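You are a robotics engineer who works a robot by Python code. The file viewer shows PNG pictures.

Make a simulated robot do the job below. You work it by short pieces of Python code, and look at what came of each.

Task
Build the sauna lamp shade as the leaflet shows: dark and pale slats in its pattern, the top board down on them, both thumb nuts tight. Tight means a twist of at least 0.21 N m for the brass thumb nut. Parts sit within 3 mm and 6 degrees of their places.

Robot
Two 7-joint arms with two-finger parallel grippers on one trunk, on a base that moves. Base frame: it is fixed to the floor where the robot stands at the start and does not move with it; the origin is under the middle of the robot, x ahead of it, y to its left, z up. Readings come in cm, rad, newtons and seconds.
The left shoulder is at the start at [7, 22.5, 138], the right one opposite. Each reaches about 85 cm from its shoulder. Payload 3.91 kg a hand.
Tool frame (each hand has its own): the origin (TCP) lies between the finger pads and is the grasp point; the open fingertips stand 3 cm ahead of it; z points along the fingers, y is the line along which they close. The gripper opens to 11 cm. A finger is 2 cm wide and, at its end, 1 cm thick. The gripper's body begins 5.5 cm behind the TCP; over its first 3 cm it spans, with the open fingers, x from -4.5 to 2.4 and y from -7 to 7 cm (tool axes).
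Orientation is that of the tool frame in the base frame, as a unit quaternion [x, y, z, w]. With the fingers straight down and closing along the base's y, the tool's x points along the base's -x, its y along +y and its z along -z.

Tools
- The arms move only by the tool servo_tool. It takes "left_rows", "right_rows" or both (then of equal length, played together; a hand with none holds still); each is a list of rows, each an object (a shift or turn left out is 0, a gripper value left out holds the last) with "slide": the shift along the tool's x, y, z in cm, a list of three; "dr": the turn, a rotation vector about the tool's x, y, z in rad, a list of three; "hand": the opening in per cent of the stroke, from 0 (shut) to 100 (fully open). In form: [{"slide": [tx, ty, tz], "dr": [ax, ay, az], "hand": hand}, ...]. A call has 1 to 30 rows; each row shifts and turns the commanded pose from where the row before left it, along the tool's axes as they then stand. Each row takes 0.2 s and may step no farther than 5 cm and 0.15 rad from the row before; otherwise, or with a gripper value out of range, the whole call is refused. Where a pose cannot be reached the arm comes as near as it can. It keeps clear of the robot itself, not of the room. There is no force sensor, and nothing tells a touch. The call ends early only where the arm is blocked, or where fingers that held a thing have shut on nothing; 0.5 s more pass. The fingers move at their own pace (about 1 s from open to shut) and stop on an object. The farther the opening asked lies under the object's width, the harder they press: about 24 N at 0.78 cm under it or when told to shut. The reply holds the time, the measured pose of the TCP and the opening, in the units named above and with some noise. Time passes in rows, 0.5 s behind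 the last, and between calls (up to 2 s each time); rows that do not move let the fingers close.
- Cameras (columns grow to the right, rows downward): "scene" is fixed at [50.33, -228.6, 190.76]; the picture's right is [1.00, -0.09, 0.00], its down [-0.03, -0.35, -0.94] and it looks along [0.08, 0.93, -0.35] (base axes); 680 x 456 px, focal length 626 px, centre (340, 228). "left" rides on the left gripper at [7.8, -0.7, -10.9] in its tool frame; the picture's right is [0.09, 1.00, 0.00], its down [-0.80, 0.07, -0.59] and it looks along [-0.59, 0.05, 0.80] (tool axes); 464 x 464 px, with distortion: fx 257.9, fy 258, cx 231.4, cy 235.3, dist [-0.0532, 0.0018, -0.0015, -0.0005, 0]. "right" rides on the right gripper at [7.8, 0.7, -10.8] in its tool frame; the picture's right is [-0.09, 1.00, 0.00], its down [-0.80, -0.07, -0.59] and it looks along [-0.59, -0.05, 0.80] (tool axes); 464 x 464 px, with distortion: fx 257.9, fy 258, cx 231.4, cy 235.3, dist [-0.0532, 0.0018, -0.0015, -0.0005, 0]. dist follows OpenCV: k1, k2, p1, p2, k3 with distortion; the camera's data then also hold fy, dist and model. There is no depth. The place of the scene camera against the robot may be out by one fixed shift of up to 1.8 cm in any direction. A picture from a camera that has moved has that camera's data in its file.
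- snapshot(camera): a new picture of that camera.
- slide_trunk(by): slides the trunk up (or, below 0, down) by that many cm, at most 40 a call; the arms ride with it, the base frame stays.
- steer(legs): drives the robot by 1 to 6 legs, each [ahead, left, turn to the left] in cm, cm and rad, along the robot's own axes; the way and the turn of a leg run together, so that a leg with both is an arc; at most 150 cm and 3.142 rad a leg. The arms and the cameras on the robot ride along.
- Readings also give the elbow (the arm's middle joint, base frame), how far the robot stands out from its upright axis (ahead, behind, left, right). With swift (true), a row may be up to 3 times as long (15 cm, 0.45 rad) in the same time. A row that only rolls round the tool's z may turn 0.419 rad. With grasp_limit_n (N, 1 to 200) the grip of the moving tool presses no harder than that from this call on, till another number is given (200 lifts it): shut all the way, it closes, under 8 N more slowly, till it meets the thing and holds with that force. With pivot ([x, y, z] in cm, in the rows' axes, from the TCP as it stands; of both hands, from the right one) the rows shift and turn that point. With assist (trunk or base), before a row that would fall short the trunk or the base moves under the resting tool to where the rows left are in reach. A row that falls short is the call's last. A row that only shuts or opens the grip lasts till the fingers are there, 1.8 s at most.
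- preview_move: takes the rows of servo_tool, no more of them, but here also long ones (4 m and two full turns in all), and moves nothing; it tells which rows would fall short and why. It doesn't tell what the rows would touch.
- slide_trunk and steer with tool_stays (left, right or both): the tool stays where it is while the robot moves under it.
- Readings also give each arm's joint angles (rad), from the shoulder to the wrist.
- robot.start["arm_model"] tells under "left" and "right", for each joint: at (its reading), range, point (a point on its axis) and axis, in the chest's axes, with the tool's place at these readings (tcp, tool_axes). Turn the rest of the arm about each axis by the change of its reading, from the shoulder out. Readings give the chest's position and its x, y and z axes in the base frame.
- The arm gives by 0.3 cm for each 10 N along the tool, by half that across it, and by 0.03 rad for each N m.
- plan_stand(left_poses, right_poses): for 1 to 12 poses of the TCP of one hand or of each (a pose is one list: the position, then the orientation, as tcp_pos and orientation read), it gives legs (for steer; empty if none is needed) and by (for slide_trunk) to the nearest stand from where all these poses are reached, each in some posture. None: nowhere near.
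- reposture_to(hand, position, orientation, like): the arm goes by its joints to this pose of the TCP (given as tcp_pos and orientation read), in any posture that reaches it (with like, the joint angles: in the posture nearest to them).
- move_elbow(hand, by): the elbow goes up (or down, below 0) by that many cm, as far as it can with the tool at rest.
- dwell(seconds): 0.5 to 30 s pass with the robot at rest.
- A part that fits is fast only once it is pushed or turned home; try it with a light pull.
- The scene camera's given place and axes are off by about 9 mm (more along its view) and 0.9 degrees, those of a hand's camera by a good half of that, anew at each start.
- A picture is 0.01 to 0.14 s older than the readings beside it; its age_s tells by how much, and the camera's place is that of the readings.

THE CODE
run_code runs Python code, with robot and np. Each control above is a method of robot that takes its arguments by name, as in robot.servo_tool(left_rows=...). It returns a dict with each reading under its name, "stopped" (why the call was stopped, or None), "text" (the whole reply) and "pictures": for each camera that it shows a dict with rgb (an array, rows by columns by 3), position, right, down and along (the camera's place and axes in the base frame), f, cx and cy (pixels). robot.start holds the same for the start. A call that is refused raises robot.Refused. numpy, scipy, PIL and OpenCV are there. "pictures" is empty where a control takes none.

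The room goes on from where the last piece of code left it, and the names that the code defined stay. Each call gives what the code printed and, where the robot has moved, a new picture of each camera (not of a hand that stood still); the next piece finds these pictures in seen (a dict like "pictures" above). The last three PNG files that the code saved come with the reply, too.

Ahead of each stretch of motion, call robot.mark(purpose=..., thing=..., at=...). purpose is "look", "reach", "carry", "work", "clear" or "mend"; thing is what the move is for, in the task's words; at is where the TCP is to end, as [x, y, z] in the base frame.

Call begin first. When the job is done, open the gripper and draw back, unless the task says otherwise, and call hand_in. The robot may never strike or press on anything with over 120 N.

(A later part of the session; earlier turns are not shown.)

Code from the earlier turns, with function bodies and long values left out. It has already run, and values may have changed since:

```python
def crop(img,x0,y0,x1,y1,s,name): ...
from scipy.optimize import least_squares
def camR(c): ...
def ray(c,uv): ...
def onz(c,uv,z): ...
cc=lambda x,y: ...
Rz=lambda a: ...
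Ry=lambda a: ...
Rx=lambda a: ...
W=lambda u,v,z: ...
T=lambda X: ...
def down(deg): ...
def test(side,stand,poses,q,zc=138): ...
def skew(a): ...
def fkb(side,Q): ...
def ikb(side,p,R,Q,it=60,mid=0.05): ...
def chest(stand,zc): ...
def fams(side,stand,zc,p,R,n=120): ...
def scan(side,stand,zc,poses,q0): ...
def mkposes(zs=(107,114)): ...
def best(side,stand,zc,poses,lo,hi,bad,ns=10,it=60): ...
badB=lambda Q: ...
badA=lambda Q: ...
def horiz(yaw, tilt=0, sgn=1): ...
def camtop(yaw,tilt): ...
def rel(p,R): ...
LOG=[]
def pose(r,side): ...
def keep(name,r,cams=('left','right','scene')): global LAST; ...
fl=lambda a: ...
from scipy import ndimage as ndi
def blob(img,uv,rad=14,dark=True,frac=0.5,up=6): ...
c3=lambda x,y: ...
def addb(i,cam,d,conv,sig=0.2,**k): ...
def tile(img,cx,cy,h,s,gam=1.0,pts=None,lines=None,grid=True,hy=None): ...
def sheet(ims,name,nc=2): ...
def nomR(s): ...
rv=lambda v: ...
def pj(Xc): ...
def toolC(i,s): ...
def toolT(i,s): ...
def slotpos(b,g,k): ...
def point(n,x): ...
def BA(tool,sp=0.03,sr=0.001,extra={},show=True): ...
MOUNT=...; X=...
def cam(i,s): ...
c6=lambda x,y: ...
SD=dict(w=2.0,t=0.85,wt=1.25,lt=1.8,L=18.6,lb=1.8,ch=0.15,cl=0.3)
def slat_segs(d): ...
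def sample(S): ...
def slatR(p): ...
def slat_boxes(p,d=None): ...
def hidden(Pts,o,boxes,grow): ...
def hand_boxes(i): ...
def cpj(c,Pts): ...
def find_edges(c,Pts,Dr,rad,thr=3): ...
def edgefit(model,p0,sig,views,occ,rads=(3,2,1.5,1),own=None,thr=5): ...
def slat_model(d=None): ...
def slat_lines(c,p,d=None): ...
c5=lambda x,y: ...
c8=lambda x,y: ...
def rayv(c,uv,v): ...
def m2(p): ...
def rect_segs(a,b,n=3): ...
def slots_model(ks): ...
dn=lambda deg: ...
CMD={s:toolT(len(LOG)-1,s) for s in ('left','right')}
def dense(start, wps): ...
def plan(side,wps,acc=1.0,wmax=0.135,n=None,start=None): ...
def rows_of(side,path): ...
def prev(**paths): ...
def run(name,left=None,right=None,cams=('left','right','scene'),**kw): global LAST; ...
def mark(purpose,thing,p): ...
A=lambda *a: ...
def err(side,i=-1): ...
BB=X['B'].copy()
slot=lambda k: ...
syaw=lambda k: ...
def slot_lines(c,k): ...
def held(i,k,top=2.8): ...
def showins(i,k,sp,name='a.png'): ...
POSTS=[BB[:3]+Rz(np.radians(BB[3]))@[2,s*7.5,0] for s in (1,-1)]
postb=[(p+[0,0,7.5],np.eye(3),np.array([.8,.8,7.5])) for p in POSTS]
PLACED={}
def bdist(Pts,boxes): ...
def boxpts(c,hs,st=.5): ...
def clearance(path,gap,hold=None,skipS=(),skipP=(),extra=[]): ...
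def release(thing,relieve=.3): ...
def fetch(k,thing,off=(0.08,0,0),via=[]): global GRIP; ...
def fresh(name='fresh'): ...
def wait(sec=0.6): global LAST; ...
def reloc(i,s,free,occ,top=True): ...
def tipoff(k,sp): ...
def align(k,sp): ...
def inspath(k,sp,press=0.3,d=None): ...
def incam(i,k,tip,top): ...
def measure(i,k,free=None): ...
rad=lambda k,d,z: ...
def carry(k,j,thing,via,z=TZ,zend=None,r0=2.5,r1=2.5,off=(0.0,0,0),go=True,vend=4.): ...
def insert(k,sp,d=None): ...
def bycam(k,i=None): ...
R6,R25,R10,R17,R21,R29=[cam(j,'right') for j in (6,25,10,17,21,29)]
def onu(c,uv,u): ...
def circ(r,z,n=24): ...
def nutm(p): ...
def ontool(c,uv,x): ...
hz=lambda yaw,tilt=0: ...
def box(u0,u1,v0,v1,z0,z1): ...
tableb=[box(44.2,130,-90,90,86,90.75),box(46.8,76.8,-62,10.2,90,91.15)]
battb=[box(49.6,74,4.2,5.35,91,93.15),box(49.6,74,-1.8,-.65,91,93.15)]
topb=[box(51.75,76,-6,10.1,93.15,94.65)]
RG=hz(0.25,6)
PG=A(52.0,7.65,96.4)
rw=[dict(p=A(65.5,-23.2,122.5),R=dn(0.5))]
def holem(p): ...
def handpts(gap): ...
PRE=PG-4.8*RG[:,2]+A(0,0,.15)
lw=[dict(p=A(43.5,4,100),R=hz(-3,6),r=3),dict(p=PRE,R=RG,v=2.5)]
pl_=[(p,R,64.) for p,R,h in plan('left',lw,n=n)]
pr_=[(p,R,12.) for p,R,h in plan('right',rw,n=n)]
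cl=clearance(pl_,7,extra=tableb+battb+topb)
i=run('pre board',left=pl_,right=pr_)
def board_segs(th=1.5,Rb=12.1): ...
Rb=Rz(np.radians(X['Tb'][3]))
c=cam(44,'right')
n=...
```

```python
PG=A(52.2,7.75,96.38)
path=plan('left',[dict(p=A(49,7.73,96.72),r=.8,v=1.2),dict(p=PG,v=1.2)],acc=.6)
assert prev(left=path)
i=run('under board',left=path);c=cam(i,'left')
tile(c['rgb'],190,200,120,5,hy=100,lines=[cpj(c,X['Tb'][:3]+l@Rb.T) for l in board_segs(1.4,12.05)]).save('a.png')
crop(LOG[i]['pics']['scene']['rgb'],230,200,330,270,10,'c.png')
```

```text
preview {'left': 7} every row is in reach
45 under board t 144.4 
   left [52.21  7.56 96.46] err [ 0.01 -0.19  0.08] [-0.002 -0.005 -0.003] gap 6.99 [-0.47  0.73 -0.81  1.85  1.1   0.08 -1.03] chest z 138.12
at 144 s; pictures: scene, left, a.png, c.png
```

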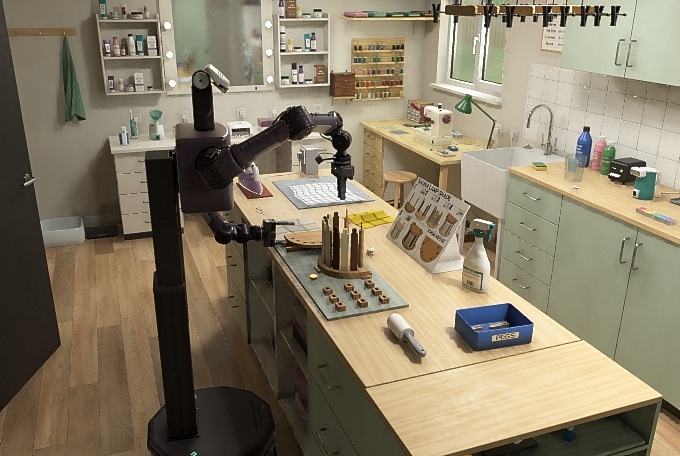

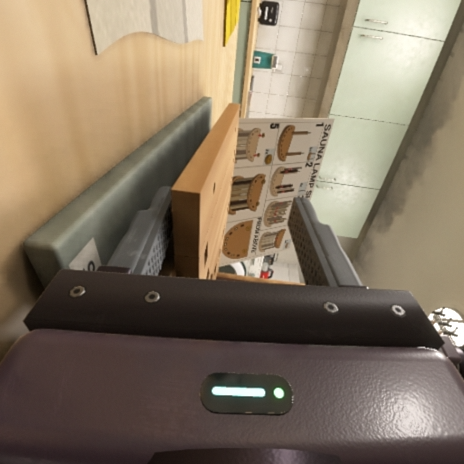

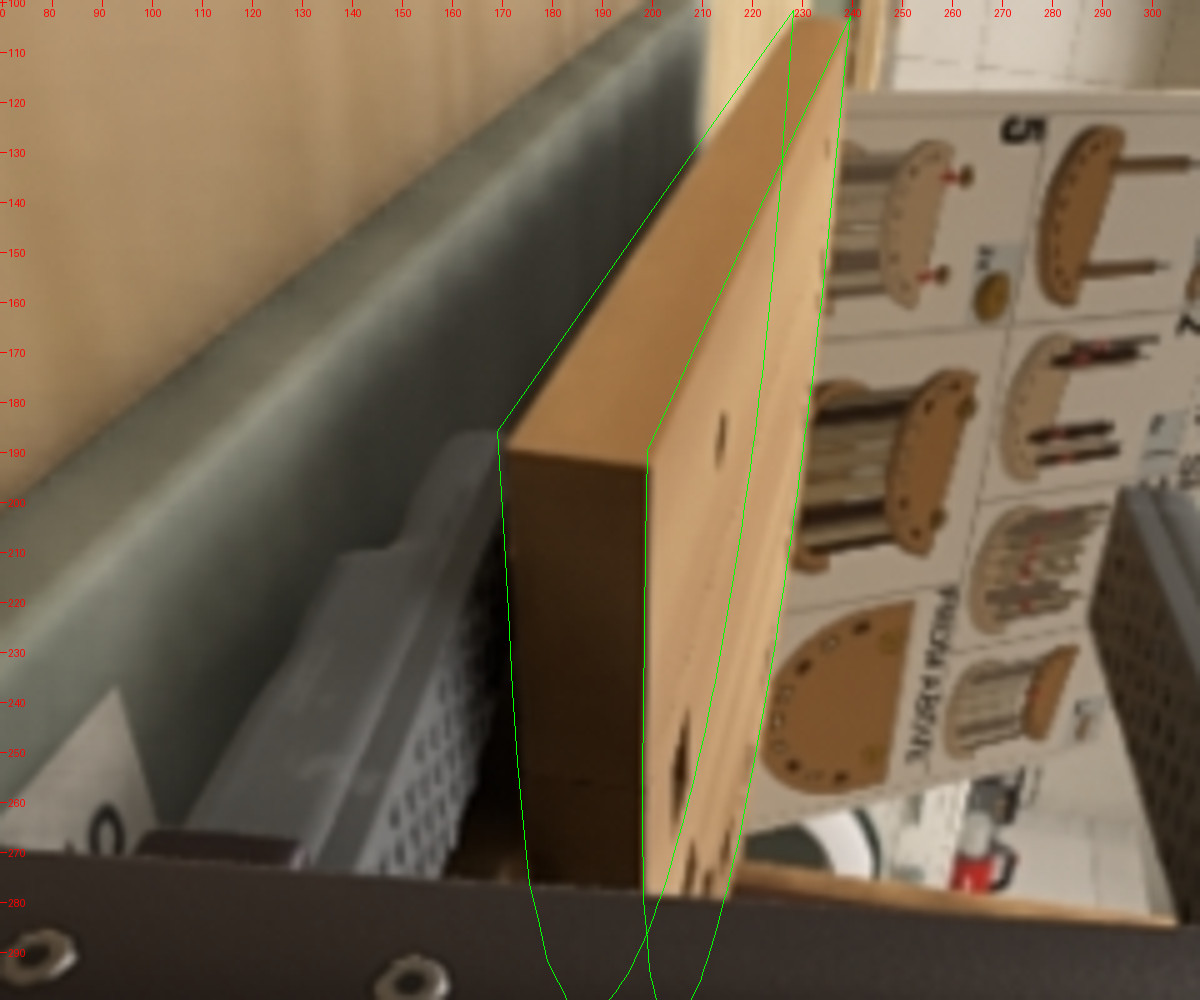

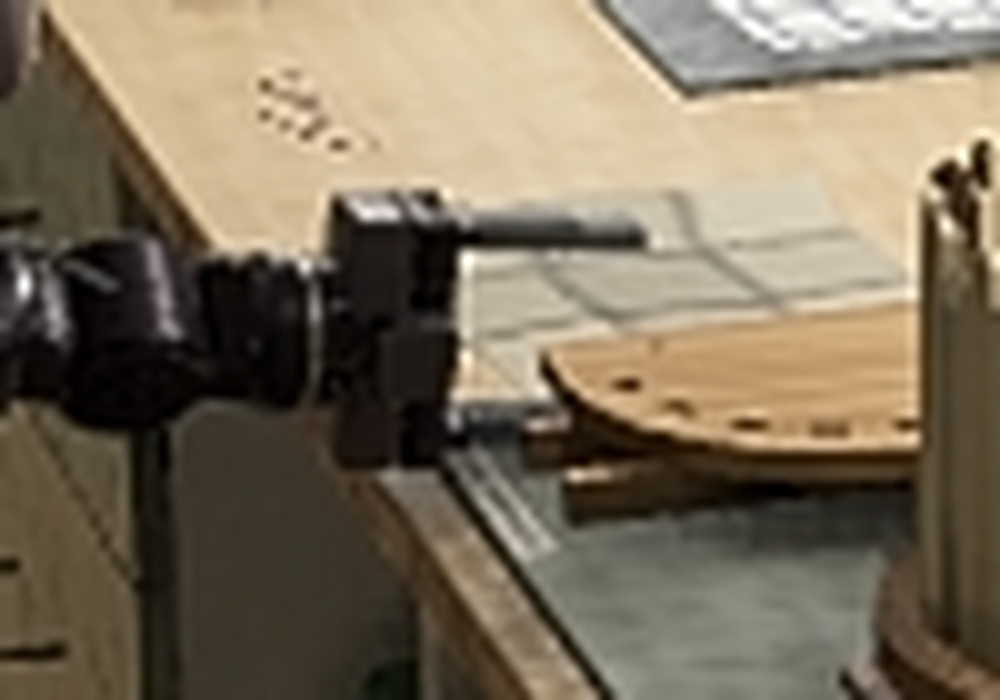

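```python
p,R=CMD['left'];i=run('clamp board',left=[(p,R,0.)]);c=cam(i,'left')
tile(c['rgb'],230,180,120,5,hy=100).save('a.png')
crop(LOG[i]['pics']['scene']['rgb'],250,200,350,270,10,'c.png')
sheet([tile(LOG[j]['pics']['right']['rgb'],400,95,64,4,hy=95) for j in (i-1,i)],'b.png')
```

```text
46 clamp board t 145.8 
   left [52.05  7.59 96.5 ] err [-0.15 -0.16  0.12] [-0.005  0.002 -0.001] gap 1.34 [-0.47  0.73 -0.81  1.85  1.1   0.07 -1.03] chest z 138.12
at 146 s; pictures: scene, left, a.png, c.png, b.png
```

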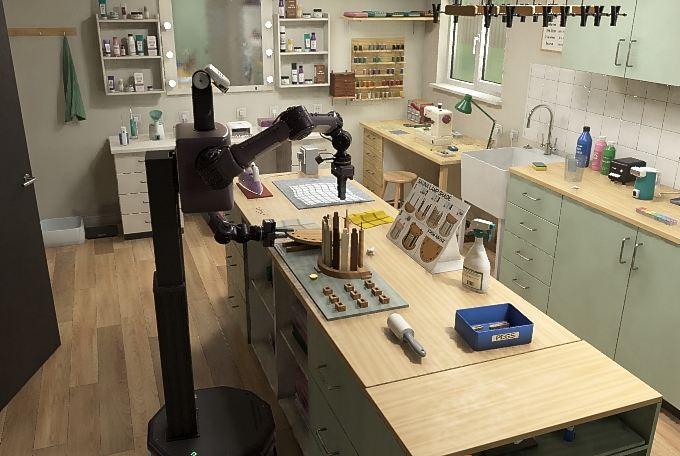

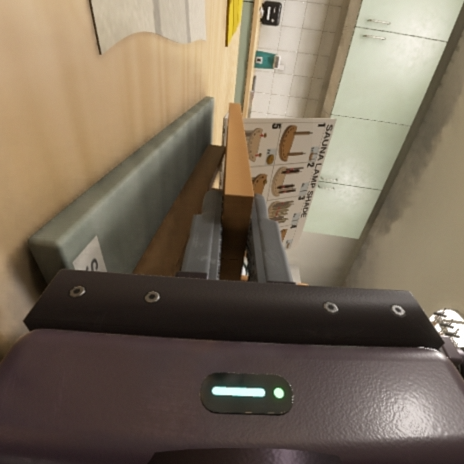

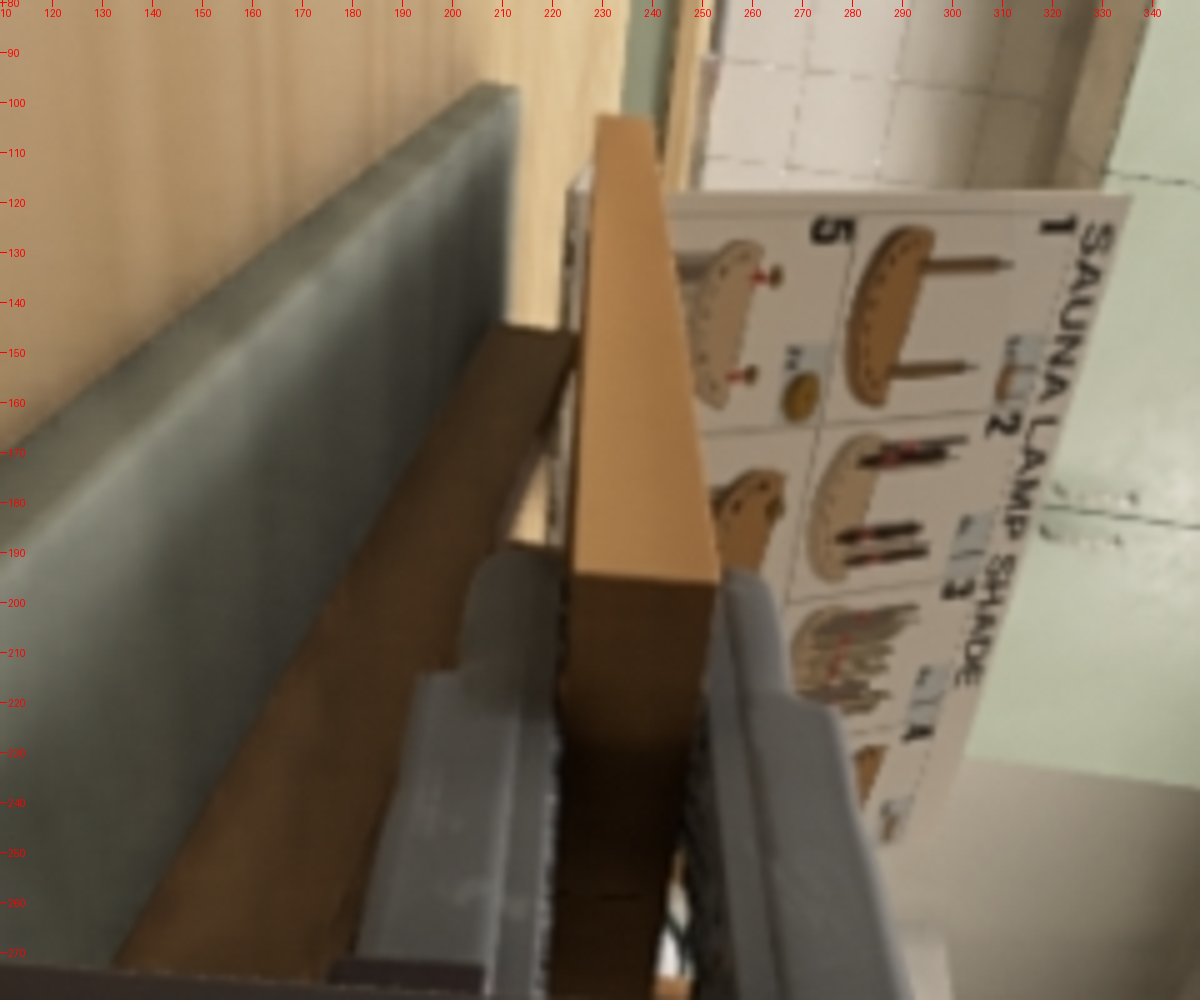

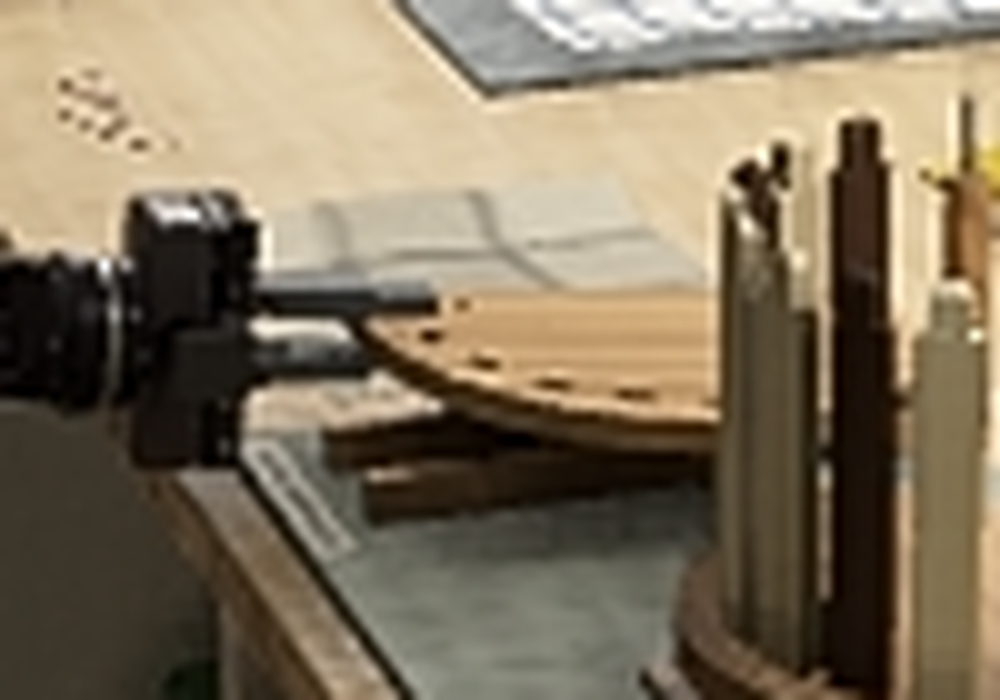

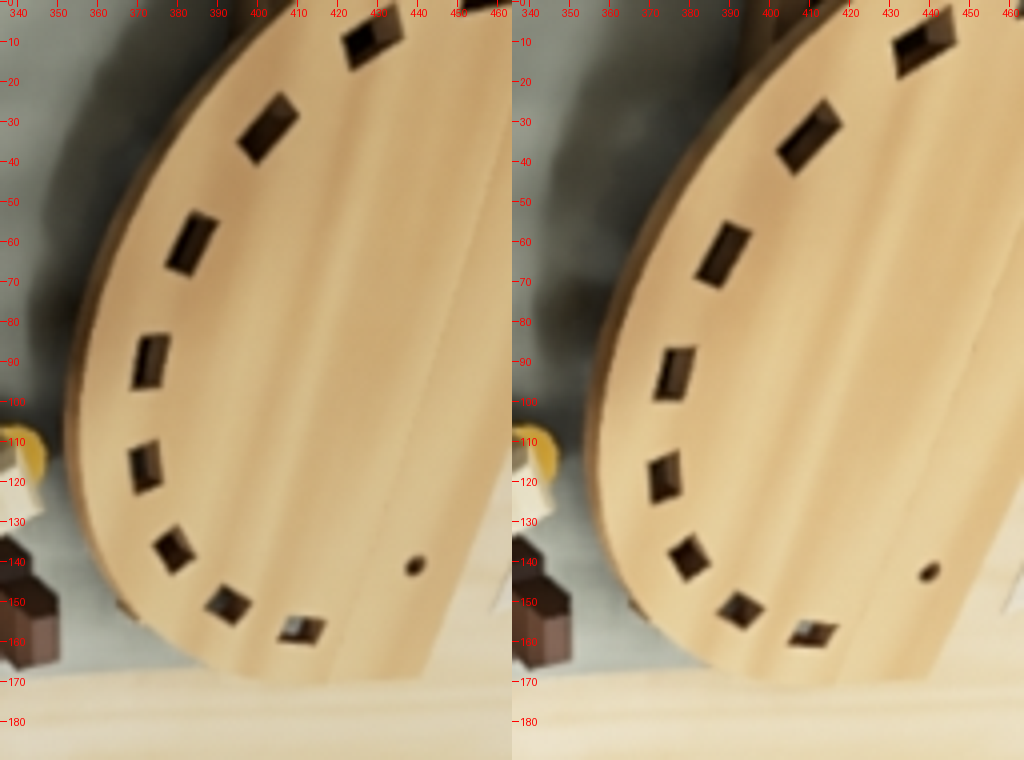

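```python
def board_pts(Rb=12.0,xs=4.0,th=1.4):
    Pa,Da=slots_model(range(9))(np.r_[0,0,0,0,1.03,1.63]);Ps=[Pa];Ds=[Da]
    for s in (1,-1):
        a,b=circ(.35,0,10);Ps.append(a+[2,7.5*s,0]);Ds.append(b)
    n_top=sum(len(p) for p in Ps)
    S=[([xs,-Rb,z],[xs,Rb,z],30) for z in (0,-th)]+[([xs,s*Rb,0],[xs,s*Rb,-th],4) for s in (1,-1)]+[([0,s*Rb,z],[xs,s*Rb,z],6) for s in (1,-1) for z in (0,-th)]
    a,b=sample(S);return np.vstack(Ps+[a]),np.vstack(Ds+[b]),n_top
BP,BD,NTOP=board_pts()
bR=lambda p:rv([p[3],p[4],0])@Rz(p[5])
def board_own(p): return [(p[:3]+bR(p)@[2,0,-.7],bR(p),A(2,12,.7)),(p[:3]+bR(p)@[-5.6,0,-.7],bR(p),A(5.6,11,.7))]
def bmodel(sel=slice(None)): return lambda p:(p[:3]+BP[sel]@bR(p).T,BD[sel]@bR(p).T)
def bpar(p,R):
    z=R[:,2];t=np.cross([0,0,1],z);t=t/(np.linalg.norm(t)+1e-12)*np.arccos(np.clip(z[2],-1,1));M=rv(t).T@R;return np.r_[p,t[:2],np.arctan2(M[1,0],M[0,0])]
def blines(c,p):
    L_=[cpj(c,p[:3]+l@bR(p).T) for l in board_segs(1.4,12.)]
    for k in range(9):
        Rk=Rz(np.radians(20*(k-4)));L_+=[cpj(c,p[:3]+(slotpos([0,0,0,0],[10,20],k)+np.array([a,b])@Rk.T)@bR(p).T) for a,b,n in rect_segs(1.03,1.63)]
    for s in (1,-1):
        a=circ(.35,0,12)[0];L_.append(cpj(c,p[:3]+(np.vstack([a,a[:1]])+[2,7.5*s,0])@bR(p).T))
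    return L_
cL,cR=cam(46,'left'),cam(46,'right')
b0=np.r_[64.05,6.1,95.9,0,.108,np.radians(90.25)]
print(edgefit(bmodel(slice(0,NTOP)),b0,[.3,.3,.3,.02,.02,.02],[(cR,hand_boxes(46))],[],rads=(3,2,1)))
bp,sd,n,m=edgefit(bmodel(),b0,[.3,.3,.3,.02,.02,.02],[(cR,hand_boxes(46)),(cL,hand_boxes(46))],[],rads=(3,2,1),own=board_own);print(bp,sd,n,m)
p,R=toolT(46,'left');INH=(R.T@(bp[:3]-p),R.T@bR(bp));print(INH)
BOARDPTS=np.vstack(board_segs(1.4,12.)+[boxpts([-2,0,-1.4],[6,8,0.001],1.)])@INH[1].T+INH[0]
path=plan('left',[dict(p=A(52.8,7.75,100),R=hz(0,4),r=2,v=2),dict(p=A(60,7.5,114.6),R=hz(-14,0),v=3)],acc=.6)
cl=clearance(path,1.4,BOARDPTS);assert cl>1.5 and prev(left=path)
mark('carry','top board',(70.3,-10.8,109.4));i=run('lift board',left=path)
p,R=toolT(i,'left');bp=bpar(p+R@INH[0],R@INH[1]);print(bp)
c=cam(i,'left');tile(c['rgb'],230,180,120,5,hy=100,lines=blines(c,bp)).save('a.png')
crop(LOG[i]['pics']['scene']['rgb'],260,180,380,270,9,'c.png')
```

```text
(array([64.154,  6.192, 95.629,  0.002,  0.11 ,  1.576]), array([0.014, 0.027, 0.046, 0.003, 0.003, 0.001]), [137], 0.12)
[64.075  6.028 95.886 -0.003  0.112  1.581] [0.007 0.011 0.009 0.002 0.001 0.001] [148, 77] 0.25
(array([-1.595,  0.662, 12.021]), array([[ 1.   , -0.007, -0.002],
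       [ 0.002,  0.005,  1.   ],
       [-0.007, -1.   ,  0.005]]))
clearance [6.6 6.5 6.3 5.6 5.  4.4 4.1 3.9 3.9 4.3 4.6]
preview {'left': 12} every row is in reach
47 lift board t 148.6 
   left [ 60.    7.4 114.6] err [-0.  -0.1  0. ] [-0.004 -0.001 -0.005] gap 1.34 [-0.45  1.25 -0.57  2.28  0.93 -0.15 -0.87] chest z 138.05
[ 71.256   2.894 115.292  -0.001   0.004   1.329]
at 149 s; pictures: scene, left, a.png, c.png
```

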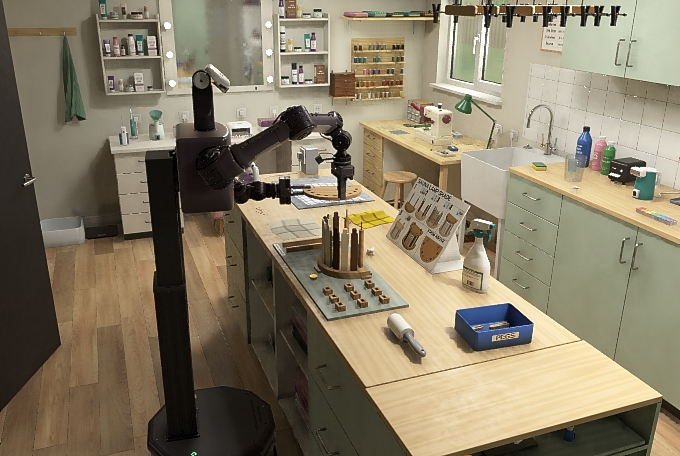

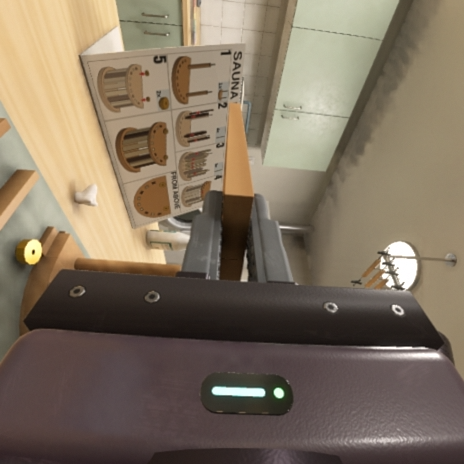

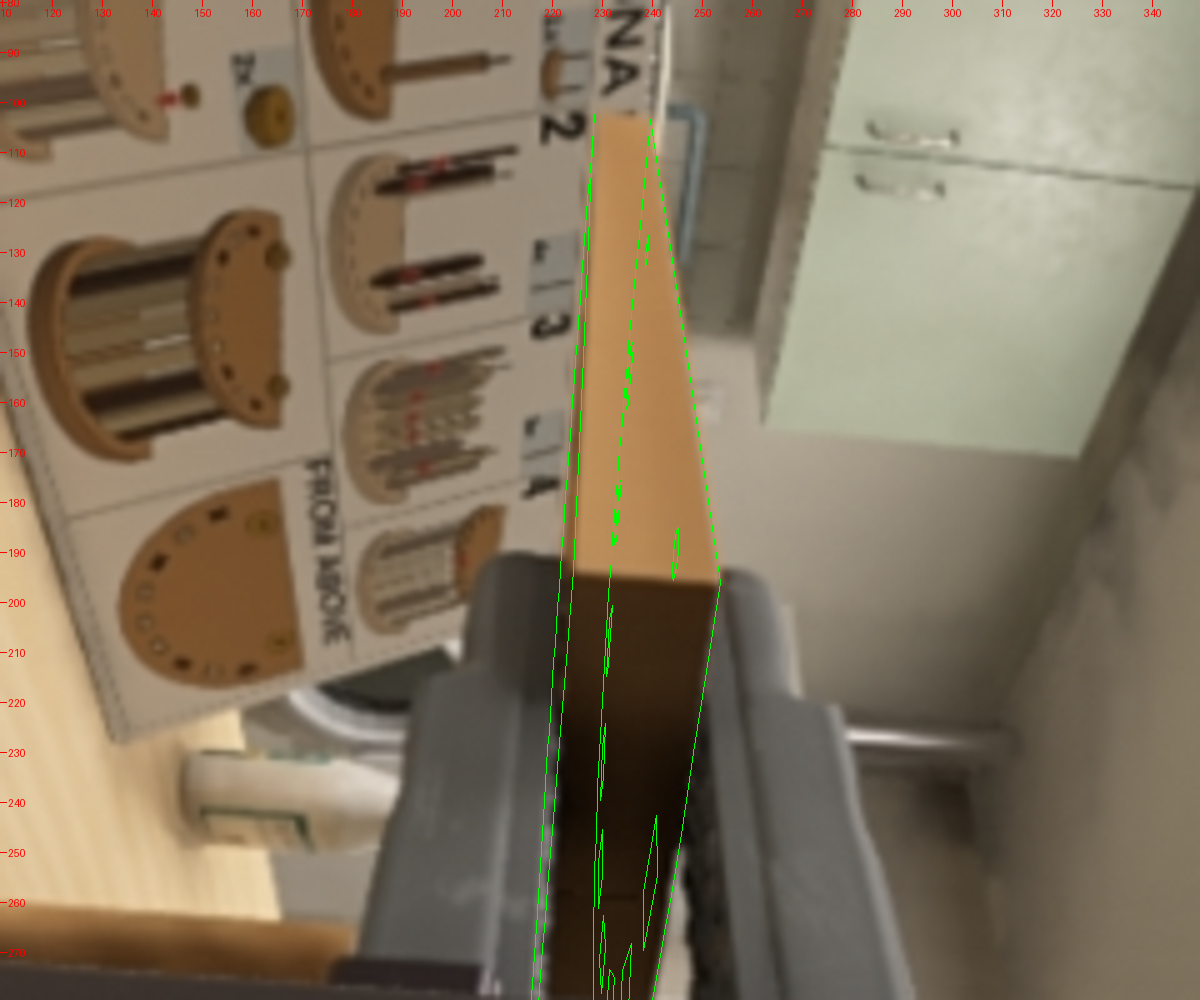

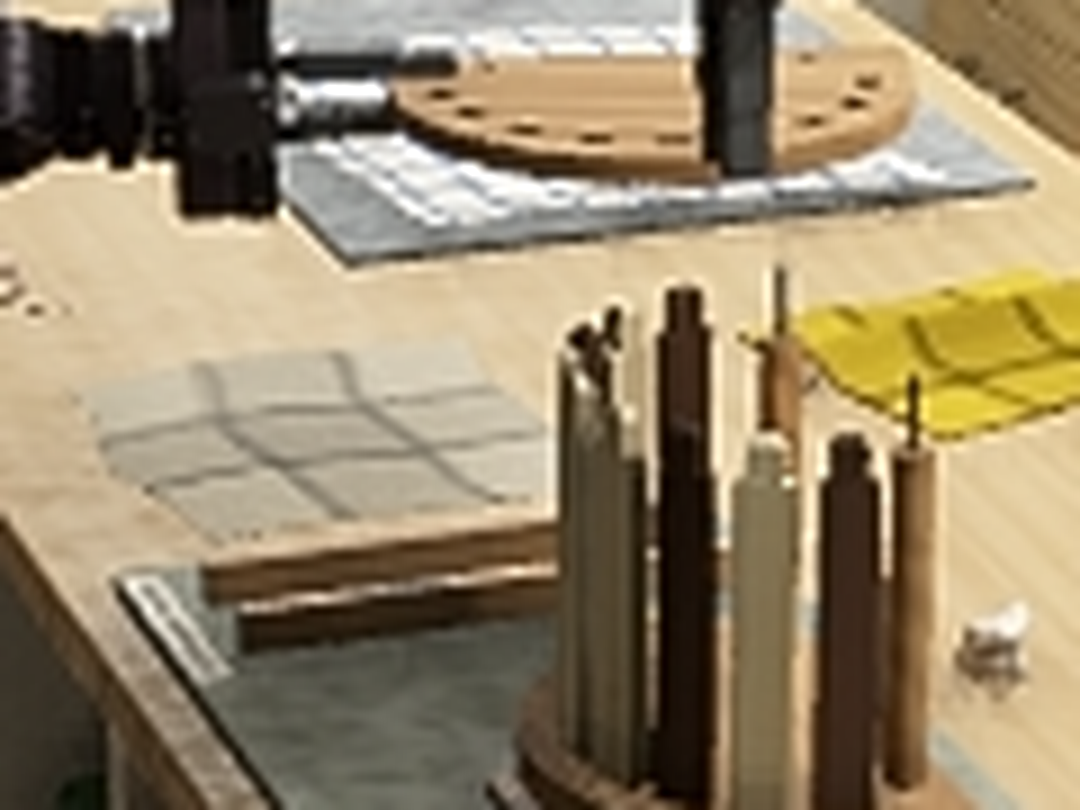

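```python
def tcp_for(z):
    Rw=Rz(np.radians(BB[3]))@INH[1].T;return np.r_[BB[:2],z]-Rw@INH[0],Rw
pT,RTg=tcp_for(114.15);print(pT)
path=plan('left',[dict(p=np.r_[pT[:2],114.5],R=RTg,r=.6),dict(p=pT,v=.8)],acc=.6,wmax=.12)
cl=clearance(path,1.4,BOARDPTS,extra=hand_boxes(47)[5:]);assert cl>.5 and prev(left=path)
i=run('over rods',left=path)
p,R=toolT(i,'left');bp=bpar(p+R@INH[0],R@INH[1]);print(bp)
c=cam(i,'left');tile(c['rgb'],200,180,100,5,hy=100).rotate(90,expand=True).save('a.png')
c=cam(i,'right');tile(c['rgb'],235,140,160,4,hy=130,lines=blines(c,bp)).save('b.png')
```

```text
[ 70.486 -10.482 113.423]
clearance [4.2 3.6 2.8 1.6 1.6 1.6 1.6 1.6 1.6 1.6 1.6 1.6 1.6 1.6 1.6 1.5 0.9 0.5]
preview {'left': 19} every row is in reach
48 over rods t 153.4 
   left [ 70.34 -10.68 113.61] err [-0.14 -0.2   0.19] [-0.008 -0.006  0.002] gap 1.34 [ 0.81  0.78 -1.02  1.33 -0.57  0.92 -0.86] chest z 138.08
[ 68.811 -22.701 114.426  -0.008  -0.006   0.012]
at 153 s; pictures: scene, left, a.png, b.png
```

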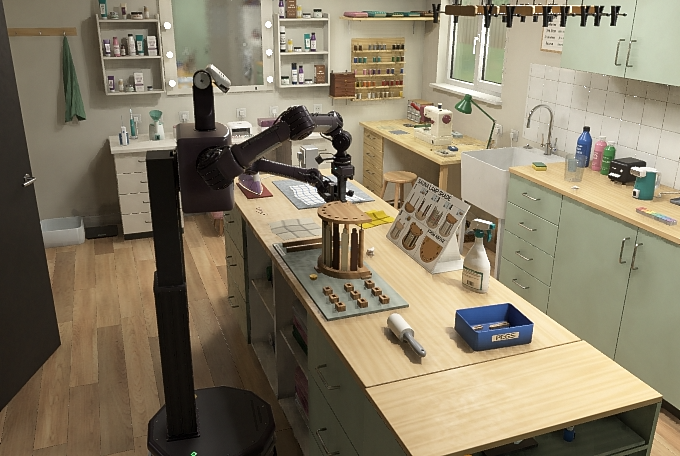

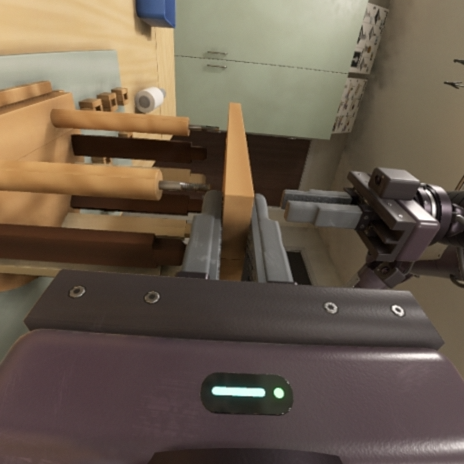

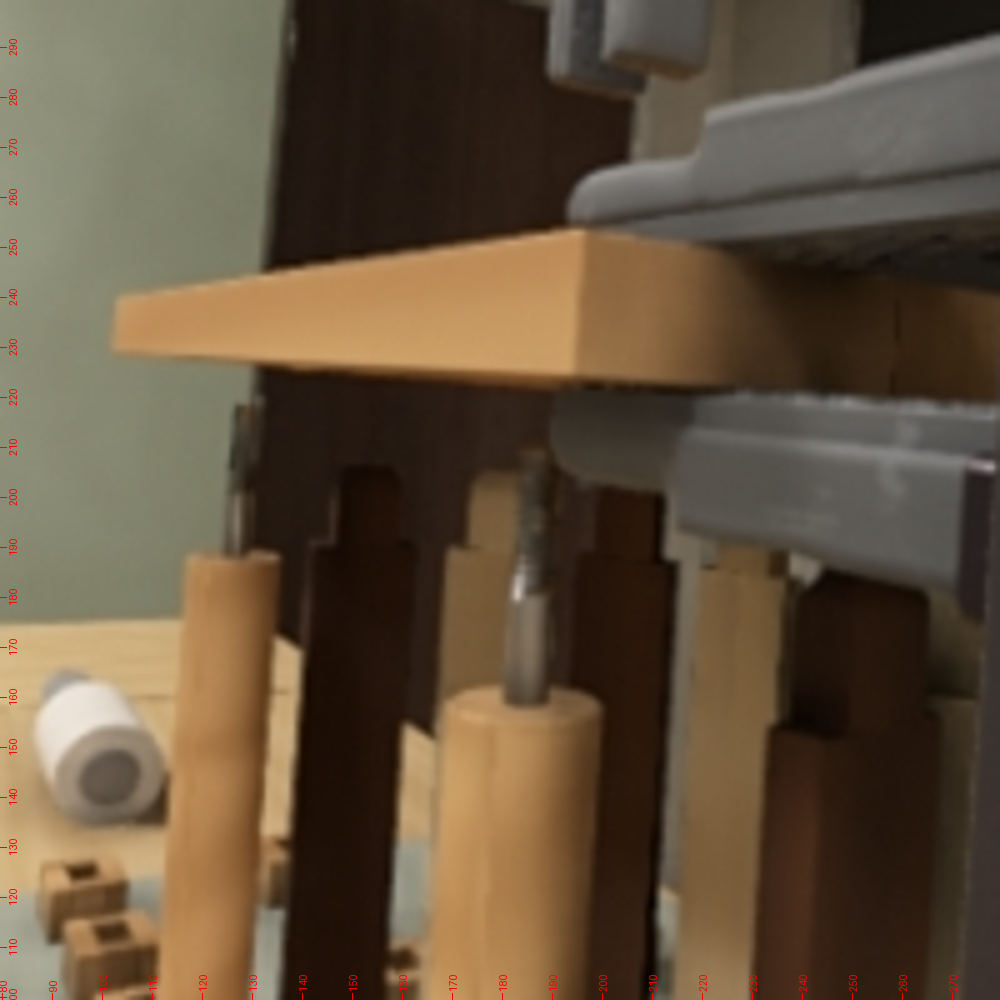

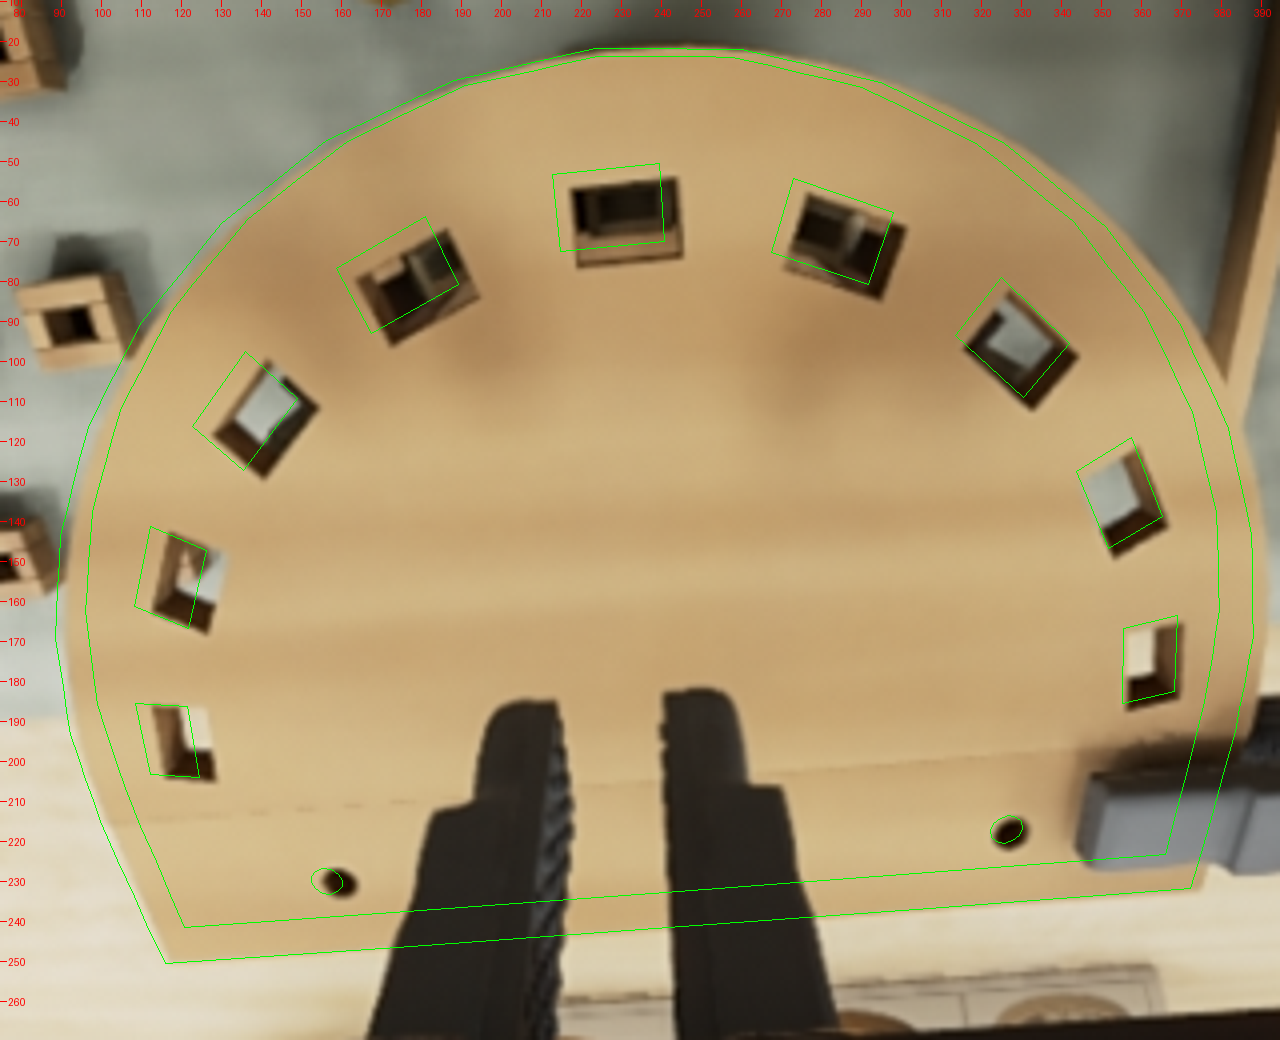

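```python
def cyl_edges(o,base,r,z0,z1,n):
    d=(base-o)[:2];L_=np.linalg.norm(d);d/=L_;pn=A(-d[1],d[0]);out=[]
    for s in (1,-1):
        q=base[:2]-d*r*r/L_+s*pn*r*np.sqrt(1-(r/L_)**2);out.append(np.c_[np.tile(q,(n,1)),np.linspace(z0,z1,n)])
    return np.vstack(out),np.tile([0,0,1.],(2*n,1))
def shade_pts(o,rp=.92,ks=range(9),rodtop=111.7):
    Ps=[];Ds=[];allb=[b for k in PLACED for b in slat_boxes(PLACED[k])]
    for k in ks:
        a,b=slat_model()(PLACED[k]);ok=(a[:,2]>94.2)&~hidden(a,o,slat_boxes(PLACED[k]),-.01)&~hidden(a,o,postb+[b_ for j in PLACED if j!=k for b_ in slat_boxes(PLACED[j])],.1);Ps.append(a[ok]);Ds.append(b[ok])
    for P_ in POSTS:
        for a,b in (cyl_edges(o,P_,rp,95,108.3,24),cyl_edges(o,P_,.3,109.1,rodtop,8)):
            ok=~hidden(a,o,allb,.1);Ps.append(a[ok]);Ds.append(b[ok])
        a,b=circ(rp,15,16);Ps.append(a+P_);Ds.append(b)
    return np.vstack(Ps),np.vstack(Ds)
def moved(c,p):
    c=dict(c);R=rv(p[3:])@camR(c);c.update(position=c['position']+p[:3],right=R[:,0],down=R[:,1],along=R[:,2]);return c
def reloc2(c,Pa,Da,hb,occ=[],sig=(.1,.003),rads=(2.5,1.5,1),thr=8):
    o=c['position'].copy()
    p,sd,n,m=edgefit(lambda z:((Pa-o-z[:3])@rv(z[3:])+o,Da@rv(z[3:])),np.zeros(6),[sig[0]]*3+[sig[1]]*3,[(c,hb)],occ,rads=rads,thr=thr);print('  reloc',p,sd,n,m);return moved(c,p)
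def postm(p):
    a,b=circ(p[3],0,24);return a+p[:3],b
print(edgefit(postm,np.r_[POSTS[1]+[0,0,15],.9],[.1,.1,.1,.2],[(R17,[]),(R21,[]),(R29,[])],[],rads=(3,2,1)))
c=cam(44,'right');Pa,Da=shade_pts(c['position'],.9);Pb,Db=slots_model(range(9))(np.r_[X['Tb'],1.03,1.63])
REF=reloc2(c,np.vstack([Pa,Pb]),np.vstack([Da,Db]),hand_boxes(44))
print(onz(REF,(165.3,215.8),112.06)-POSTS[1],onz(REF,(321.7,205),112.06)-POSTS[0])
def gray(im): return np.asarray(im,np.float32).mean(2)
def track(a,b,uv,h=10):
    x,y=uv;ga,gb=gray(a),ndi.spline_filter(gray(b).astype(float),3);Y,X_=np.mgrid[y-h:y+h+1,x-h:x+h+1];t=ga[Y,X_];t=(t-t.mean())/t.std()
    def f(d):
        w=ndi.map_coordinates(gb,[Y+d[1],X_+d[0]],order=3,prefilter=False,mode='nearest');return ((w-w.mean())/w.std()-t).ravel()
    s=least_squares(f,[0.01,0.01],diff_step=1e-2);return s.x,np.sqrt(np.mean(s.fun**2))
BG=[((28,30),92.5),((72,20),92.5),((16,101),92.5),((52,96),92.5),((90,87),92.5),((40,155),92.5),((73,151),92.5),((46,189),91.1),((432,234),90.4),((438,262),90.4),((350,251),90.5),((13,266),95)]
def rightcam(i):
    im=LOG[i]['pics']['right']['rgb'];Pw=[];q=[];ds=[]
    for uv,z in BG:
        d,e=track(REF['rgb'],im,uv,8 if uv[1]>240 else 10);ds.append(np.r_[d,e])
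        if e<.35:Pw.append(onz(REF,uv,z));q.append(np.array(uv)+d)
    Pw=np.array(Pw);q=np.array(q)
    s=least_squares(lambda z:np.r_[((cpj(moved(REF,z),Pw)-q)/.12).ravel(),z/np.r_[[.15]*3,[.0015]*3]],np.zeros(6),loss='soft_l1')
    print('  right cam moved',s.x.round(4),len(q),np.abs(s.fun[:-6]).max()*.12);c=moved(REF,s.x);c['rgb']=im;c.pop('spl',None);return c
def report(nm,bp):
    R=bR(bp);h=[bp[:3]+R@[2,7.5*s,-1.4]-P_ for s,P_ in zip((1,-1),POSTS)];m_=bp[:3]+R@[-10,0,-1.4]-slot(4)
    print(' ',nm,'holeL',(h[0]-[0,0,15]).round(3),'holeR',(h[1]-[0,0,15]).round(3),'mid',(m_-[0,0,15]).round(3),'tilt',bp[3:5].round(4),'yaw',round(bp[5]-np.radians(BB[3]),4))
def measure_board(i,guess):
    cR=rightcam(i)
    b1,sd,n,m=edgefit(bmodel(),guess,[.3,.3,.3,.01,.01,.02],[(cR,hand_boxes(i))],[],rads=(4,3,2,1.5,1),own=board_own,thr=10);report('right',b1);print('    ',sd,n,m)
    cL=cam(i,'left');Pa,Da=shade_pts(cL['position'],.9,rodtop=min(111.7,b1[2]-1.7));cL=reloc2(cL,Pa,Da,hand_boxes(i),board_own(b1),sig=(.15,.004),rads=(4,2.5,1.5,1))
    b2=bpar(cL['position']+camR(cL)@INC[0],camR(cL)@INC[1]);report('left ',b2)
    b3,sd,n,m=edgefit(bmodel(),b1,[.2,.2,.2,.01,.01,.02],[(cR,hand_boxes(i)),(cL,hand_boxes(i))],[],rads=(3,2,1.5,1),own=board_own,thr=8);report('both ',b3);print('    ',sd,n,m)
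    tile(cR['rgb'],235,140,160,4,hy=130,lines=blines(cR,b3)).save('b.png')
    tile(cL['rgb'],190,185,80,6,hy=95,gam=.7,pts=cpj(cL,Pa),lines=blines(cL,b3)[:2]).rotate(90,expand=True).save('a.png')
    return b1,b2,b3
INC=(MOUNT['left'][1].T@(INH[0]-MOUNT['left'][0]),MOUNT['left'][1].T@INH[1])
b1,b2,b3=measure_board(48,np.r_[BB[:2]+[.08,.0],114.25,0,0,.01])
```

```text
(array([ 70.946, -30.025, 108.699,   0.964]), array([0.005, 0.007, 0.014, 0.004]), [18, 15, 15], 0.28)
  reloc [ 0.035 -0.04  -0.085 -0.001  0.001  0.002] [0.012 0.013 0.016 0.    0.    0.   ] [878] 0.3
[-0.069  0.054 18.4  ] [-0.052  0.034 18.4  ]
  right cam moved [ 0.043  0.065  0.037  0.    -0.     0.   ] 10 0.8462978604771934
  right holeL [0.069 0.035 4.148] holeR [0.085 0.036 4.293] mid [0.077 0.022 4.216] tilt [-0.01  -0.001] yaw 0.0011
     [0.005 0.005 0.009 0.001 0.002 0.001] [177] 0.26
  reloc [ 0.003  0.178 -0.168  0.     0.004  0.005] [0.018 0.016 0.02  0.001 0.001 0.   ] [412] 0.35
  left  holeL [-0.042 -0.064  4.176] holeR [ 0.072 -0.062  4.297] mid [ 0.016 -0.155  4.218] tilt [-0.008 -0.002] yaw 0.0076
  both  holeL [0.063 0.036 4.174] holeR [0.077 0.038 4.348] mid [0.07  0.024 4.191] tilt [-0.011 -0.006] yaw 0.001
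     [0.004 0.005 0.006 0.001 0.001 0.001] [175, 71] 0.23
at 153 s; pictures: b.png, a.png
```

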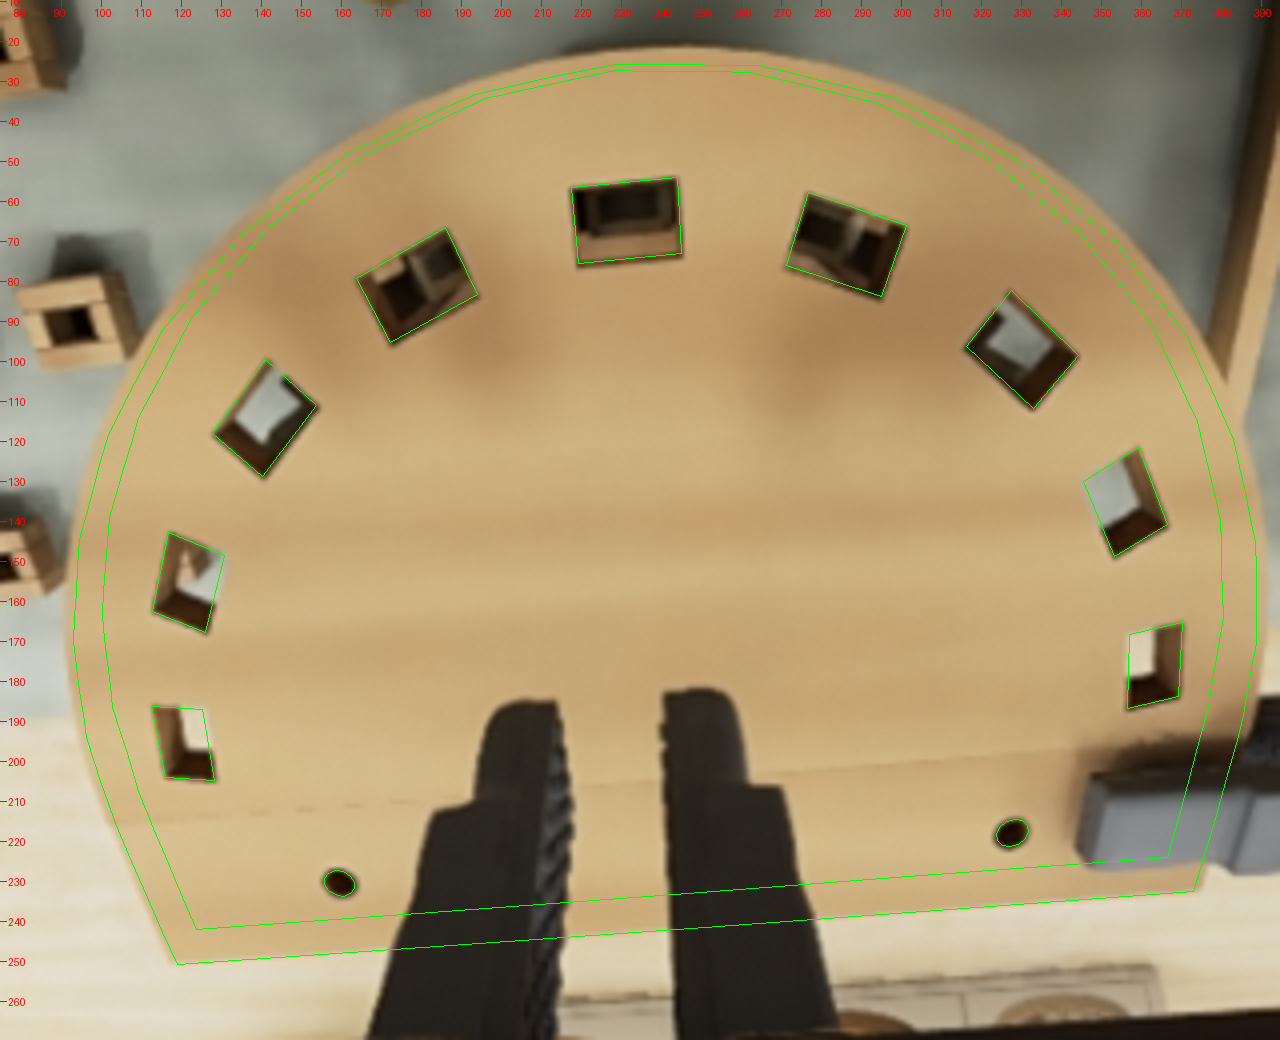

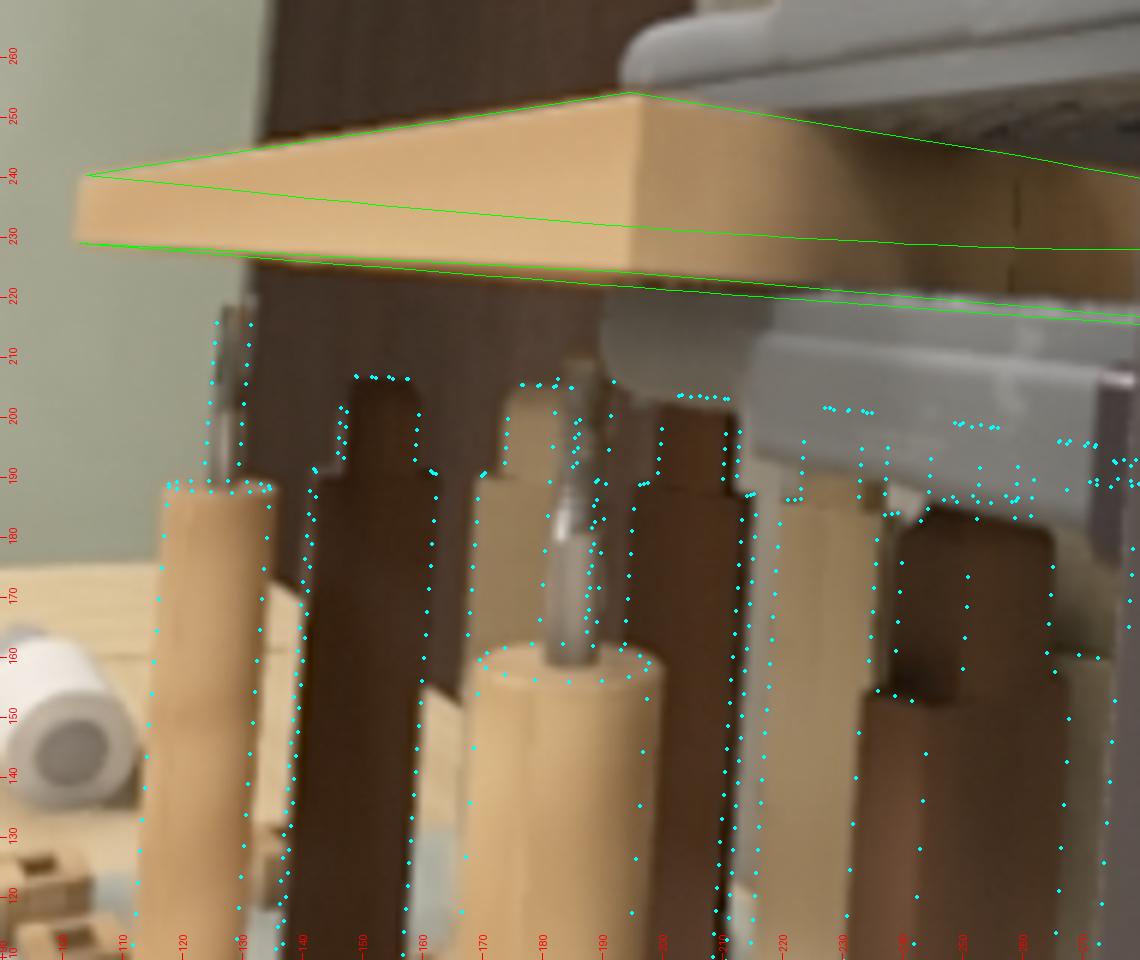

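```python
cR=rightcam(48)
def bm2(p):
    a,b,_=board_pts(p[6],p[7]);c_,d_=circ(p[6],0,72);k=c_[:,0]<0;a=np.vstack([a,c_[k]]);b=np.vstack([b,d_[k]]);k=a[:,2]>-.01;return p[:3]+a[k]@bR(p).T,b[k]@bR(p).T
o=edgefit(bm2,np.r_[b1,12.2,4],[.3,.3,.3,.01,.01,.02,.2,.2],[(cR,hand_boxes(48))],[],rads=(2,1.5,1),thr=10);print(o)
BP,BD,NTOP=board_pts(12.2,4.0);c_,d_=circ(12.2,0,72);BP=np.vstack([BP,c_[c_[:,0]<0]]);BD=np.vstack([BD,d_[c_[:,0]<0]])
def board_own(p): return [(p[:3]+bR(p)@[2,0,-.7],bR(p),A(2,12.2,.7)),(p[:3]+bR(p)@[-5.6,0,-.7],bR(p),A(5.6,11,.7))]
_bs=board_segs
def board_segs(th=1.4,Rb=None): return _bs(1.4,12.2)
_sp=shade_pts
def shade_pts(o,rp=None,**k): return _sp(o,.985,**k)
SD.update(w=2.5,t=0.98,wt=1.48)
c=cam(44,'right');Pa,Da=shade_pts(c['position'])
REF=reloc2(c,np.vstack([Pa,Pb]),np.vstack([Da,Db]),hand_boxes(44))
def rodtip(c,uv,P_):
    o,d=ray(c,uv);s=((P_-o)[:2]@d[:2])/(d[:2]@d[:2]);return o+s*d-np.r_[P_[:2],0]
print('rod tips',rodtip(REF,(165.3,215.8),POSTS[1]),rodtip(REF,(321.7,205),POSTS[0]))
cL=cam(48,'left');g=bpar(cL['position']+camR(cL)@INC[0],camR(cL)@INC[1])
g,sd,n,m=edgefit(bmodel(),g,[.1,.1,.1,.005,.003,.005],[(cL,hand_boxes(48))],[],rads=(3,2,1),own=board_own);print(sd,n,m)
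INC=(camR(cL).T@(g[:3]-cL['position']),camR(cL).T@bR(g));p,R=toolT(48,'left');print('in hand',R.T@(g[:3]-p))
b1,b2,b3=measure_board(48,b1)
```

```text
right cam moved [ 0.043  0.065  0.037  0.    -0.     0.   ] 10 0.8462978604771934
(array([ 69.005, -22.457, 114.288,  -0.009,  -0.002,   0.011,  12.179,   3.982]), array([0.005, 0.005, 0.011, 0.001, 0.002, 0.001, 0.006, 0.017]), [220], 0.22)
  reloc [ 0.009 -0.041 -0.025 -0.001  0.     0.003] [0.012 0.013 0.014 0.    0.    0.   ] [892] 0.27
rod tips [  0.003   0.006 112.018] [ -0.029   0.049 112.066]
[0.021 0.061 0.012 0.001 0.003 0.001] [79] 0.13
in hand [-1.557  0.706 12.075]
  right cam moved [ 0.043  0.066  0.037  0.    -0.     0.   ] 10 0.8462889684257107
  right holeL [0.072 0.031 4.197] holeR [0.104 0.032 4.346] mid [0.088 0.005 4.242] tilt [-0.01  -0.003] yaw 0.0022
     [0.004 0.005 0.008 0.001 0.002 0.001] [222] 0.35
  reloc [ 0.177  0.296  0.012  0.003 -0.001  0.001] [0.015 0.014 0.022 0.001 0.001 0.   ] [440] 0.24
  left  holeL [0.113 0.022 4.284] holeR [0.154 0.023 4.423] mid [ 0.134 -0.011  4.277] tilt [-0.009 -0.006] yaw 0.0027
  both  holeL [0.081 0.025 4.272] holeR [0.105 0.026 4.403] mid [0.094 0.005 4.188] tilt [-0.009 -0.013] yaw 0.0016
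     [0.004 0.005 0.005 0.001 0.001 0.001] [223, 77] 0.32
at 153 s; pictures: b.png, a.png
```

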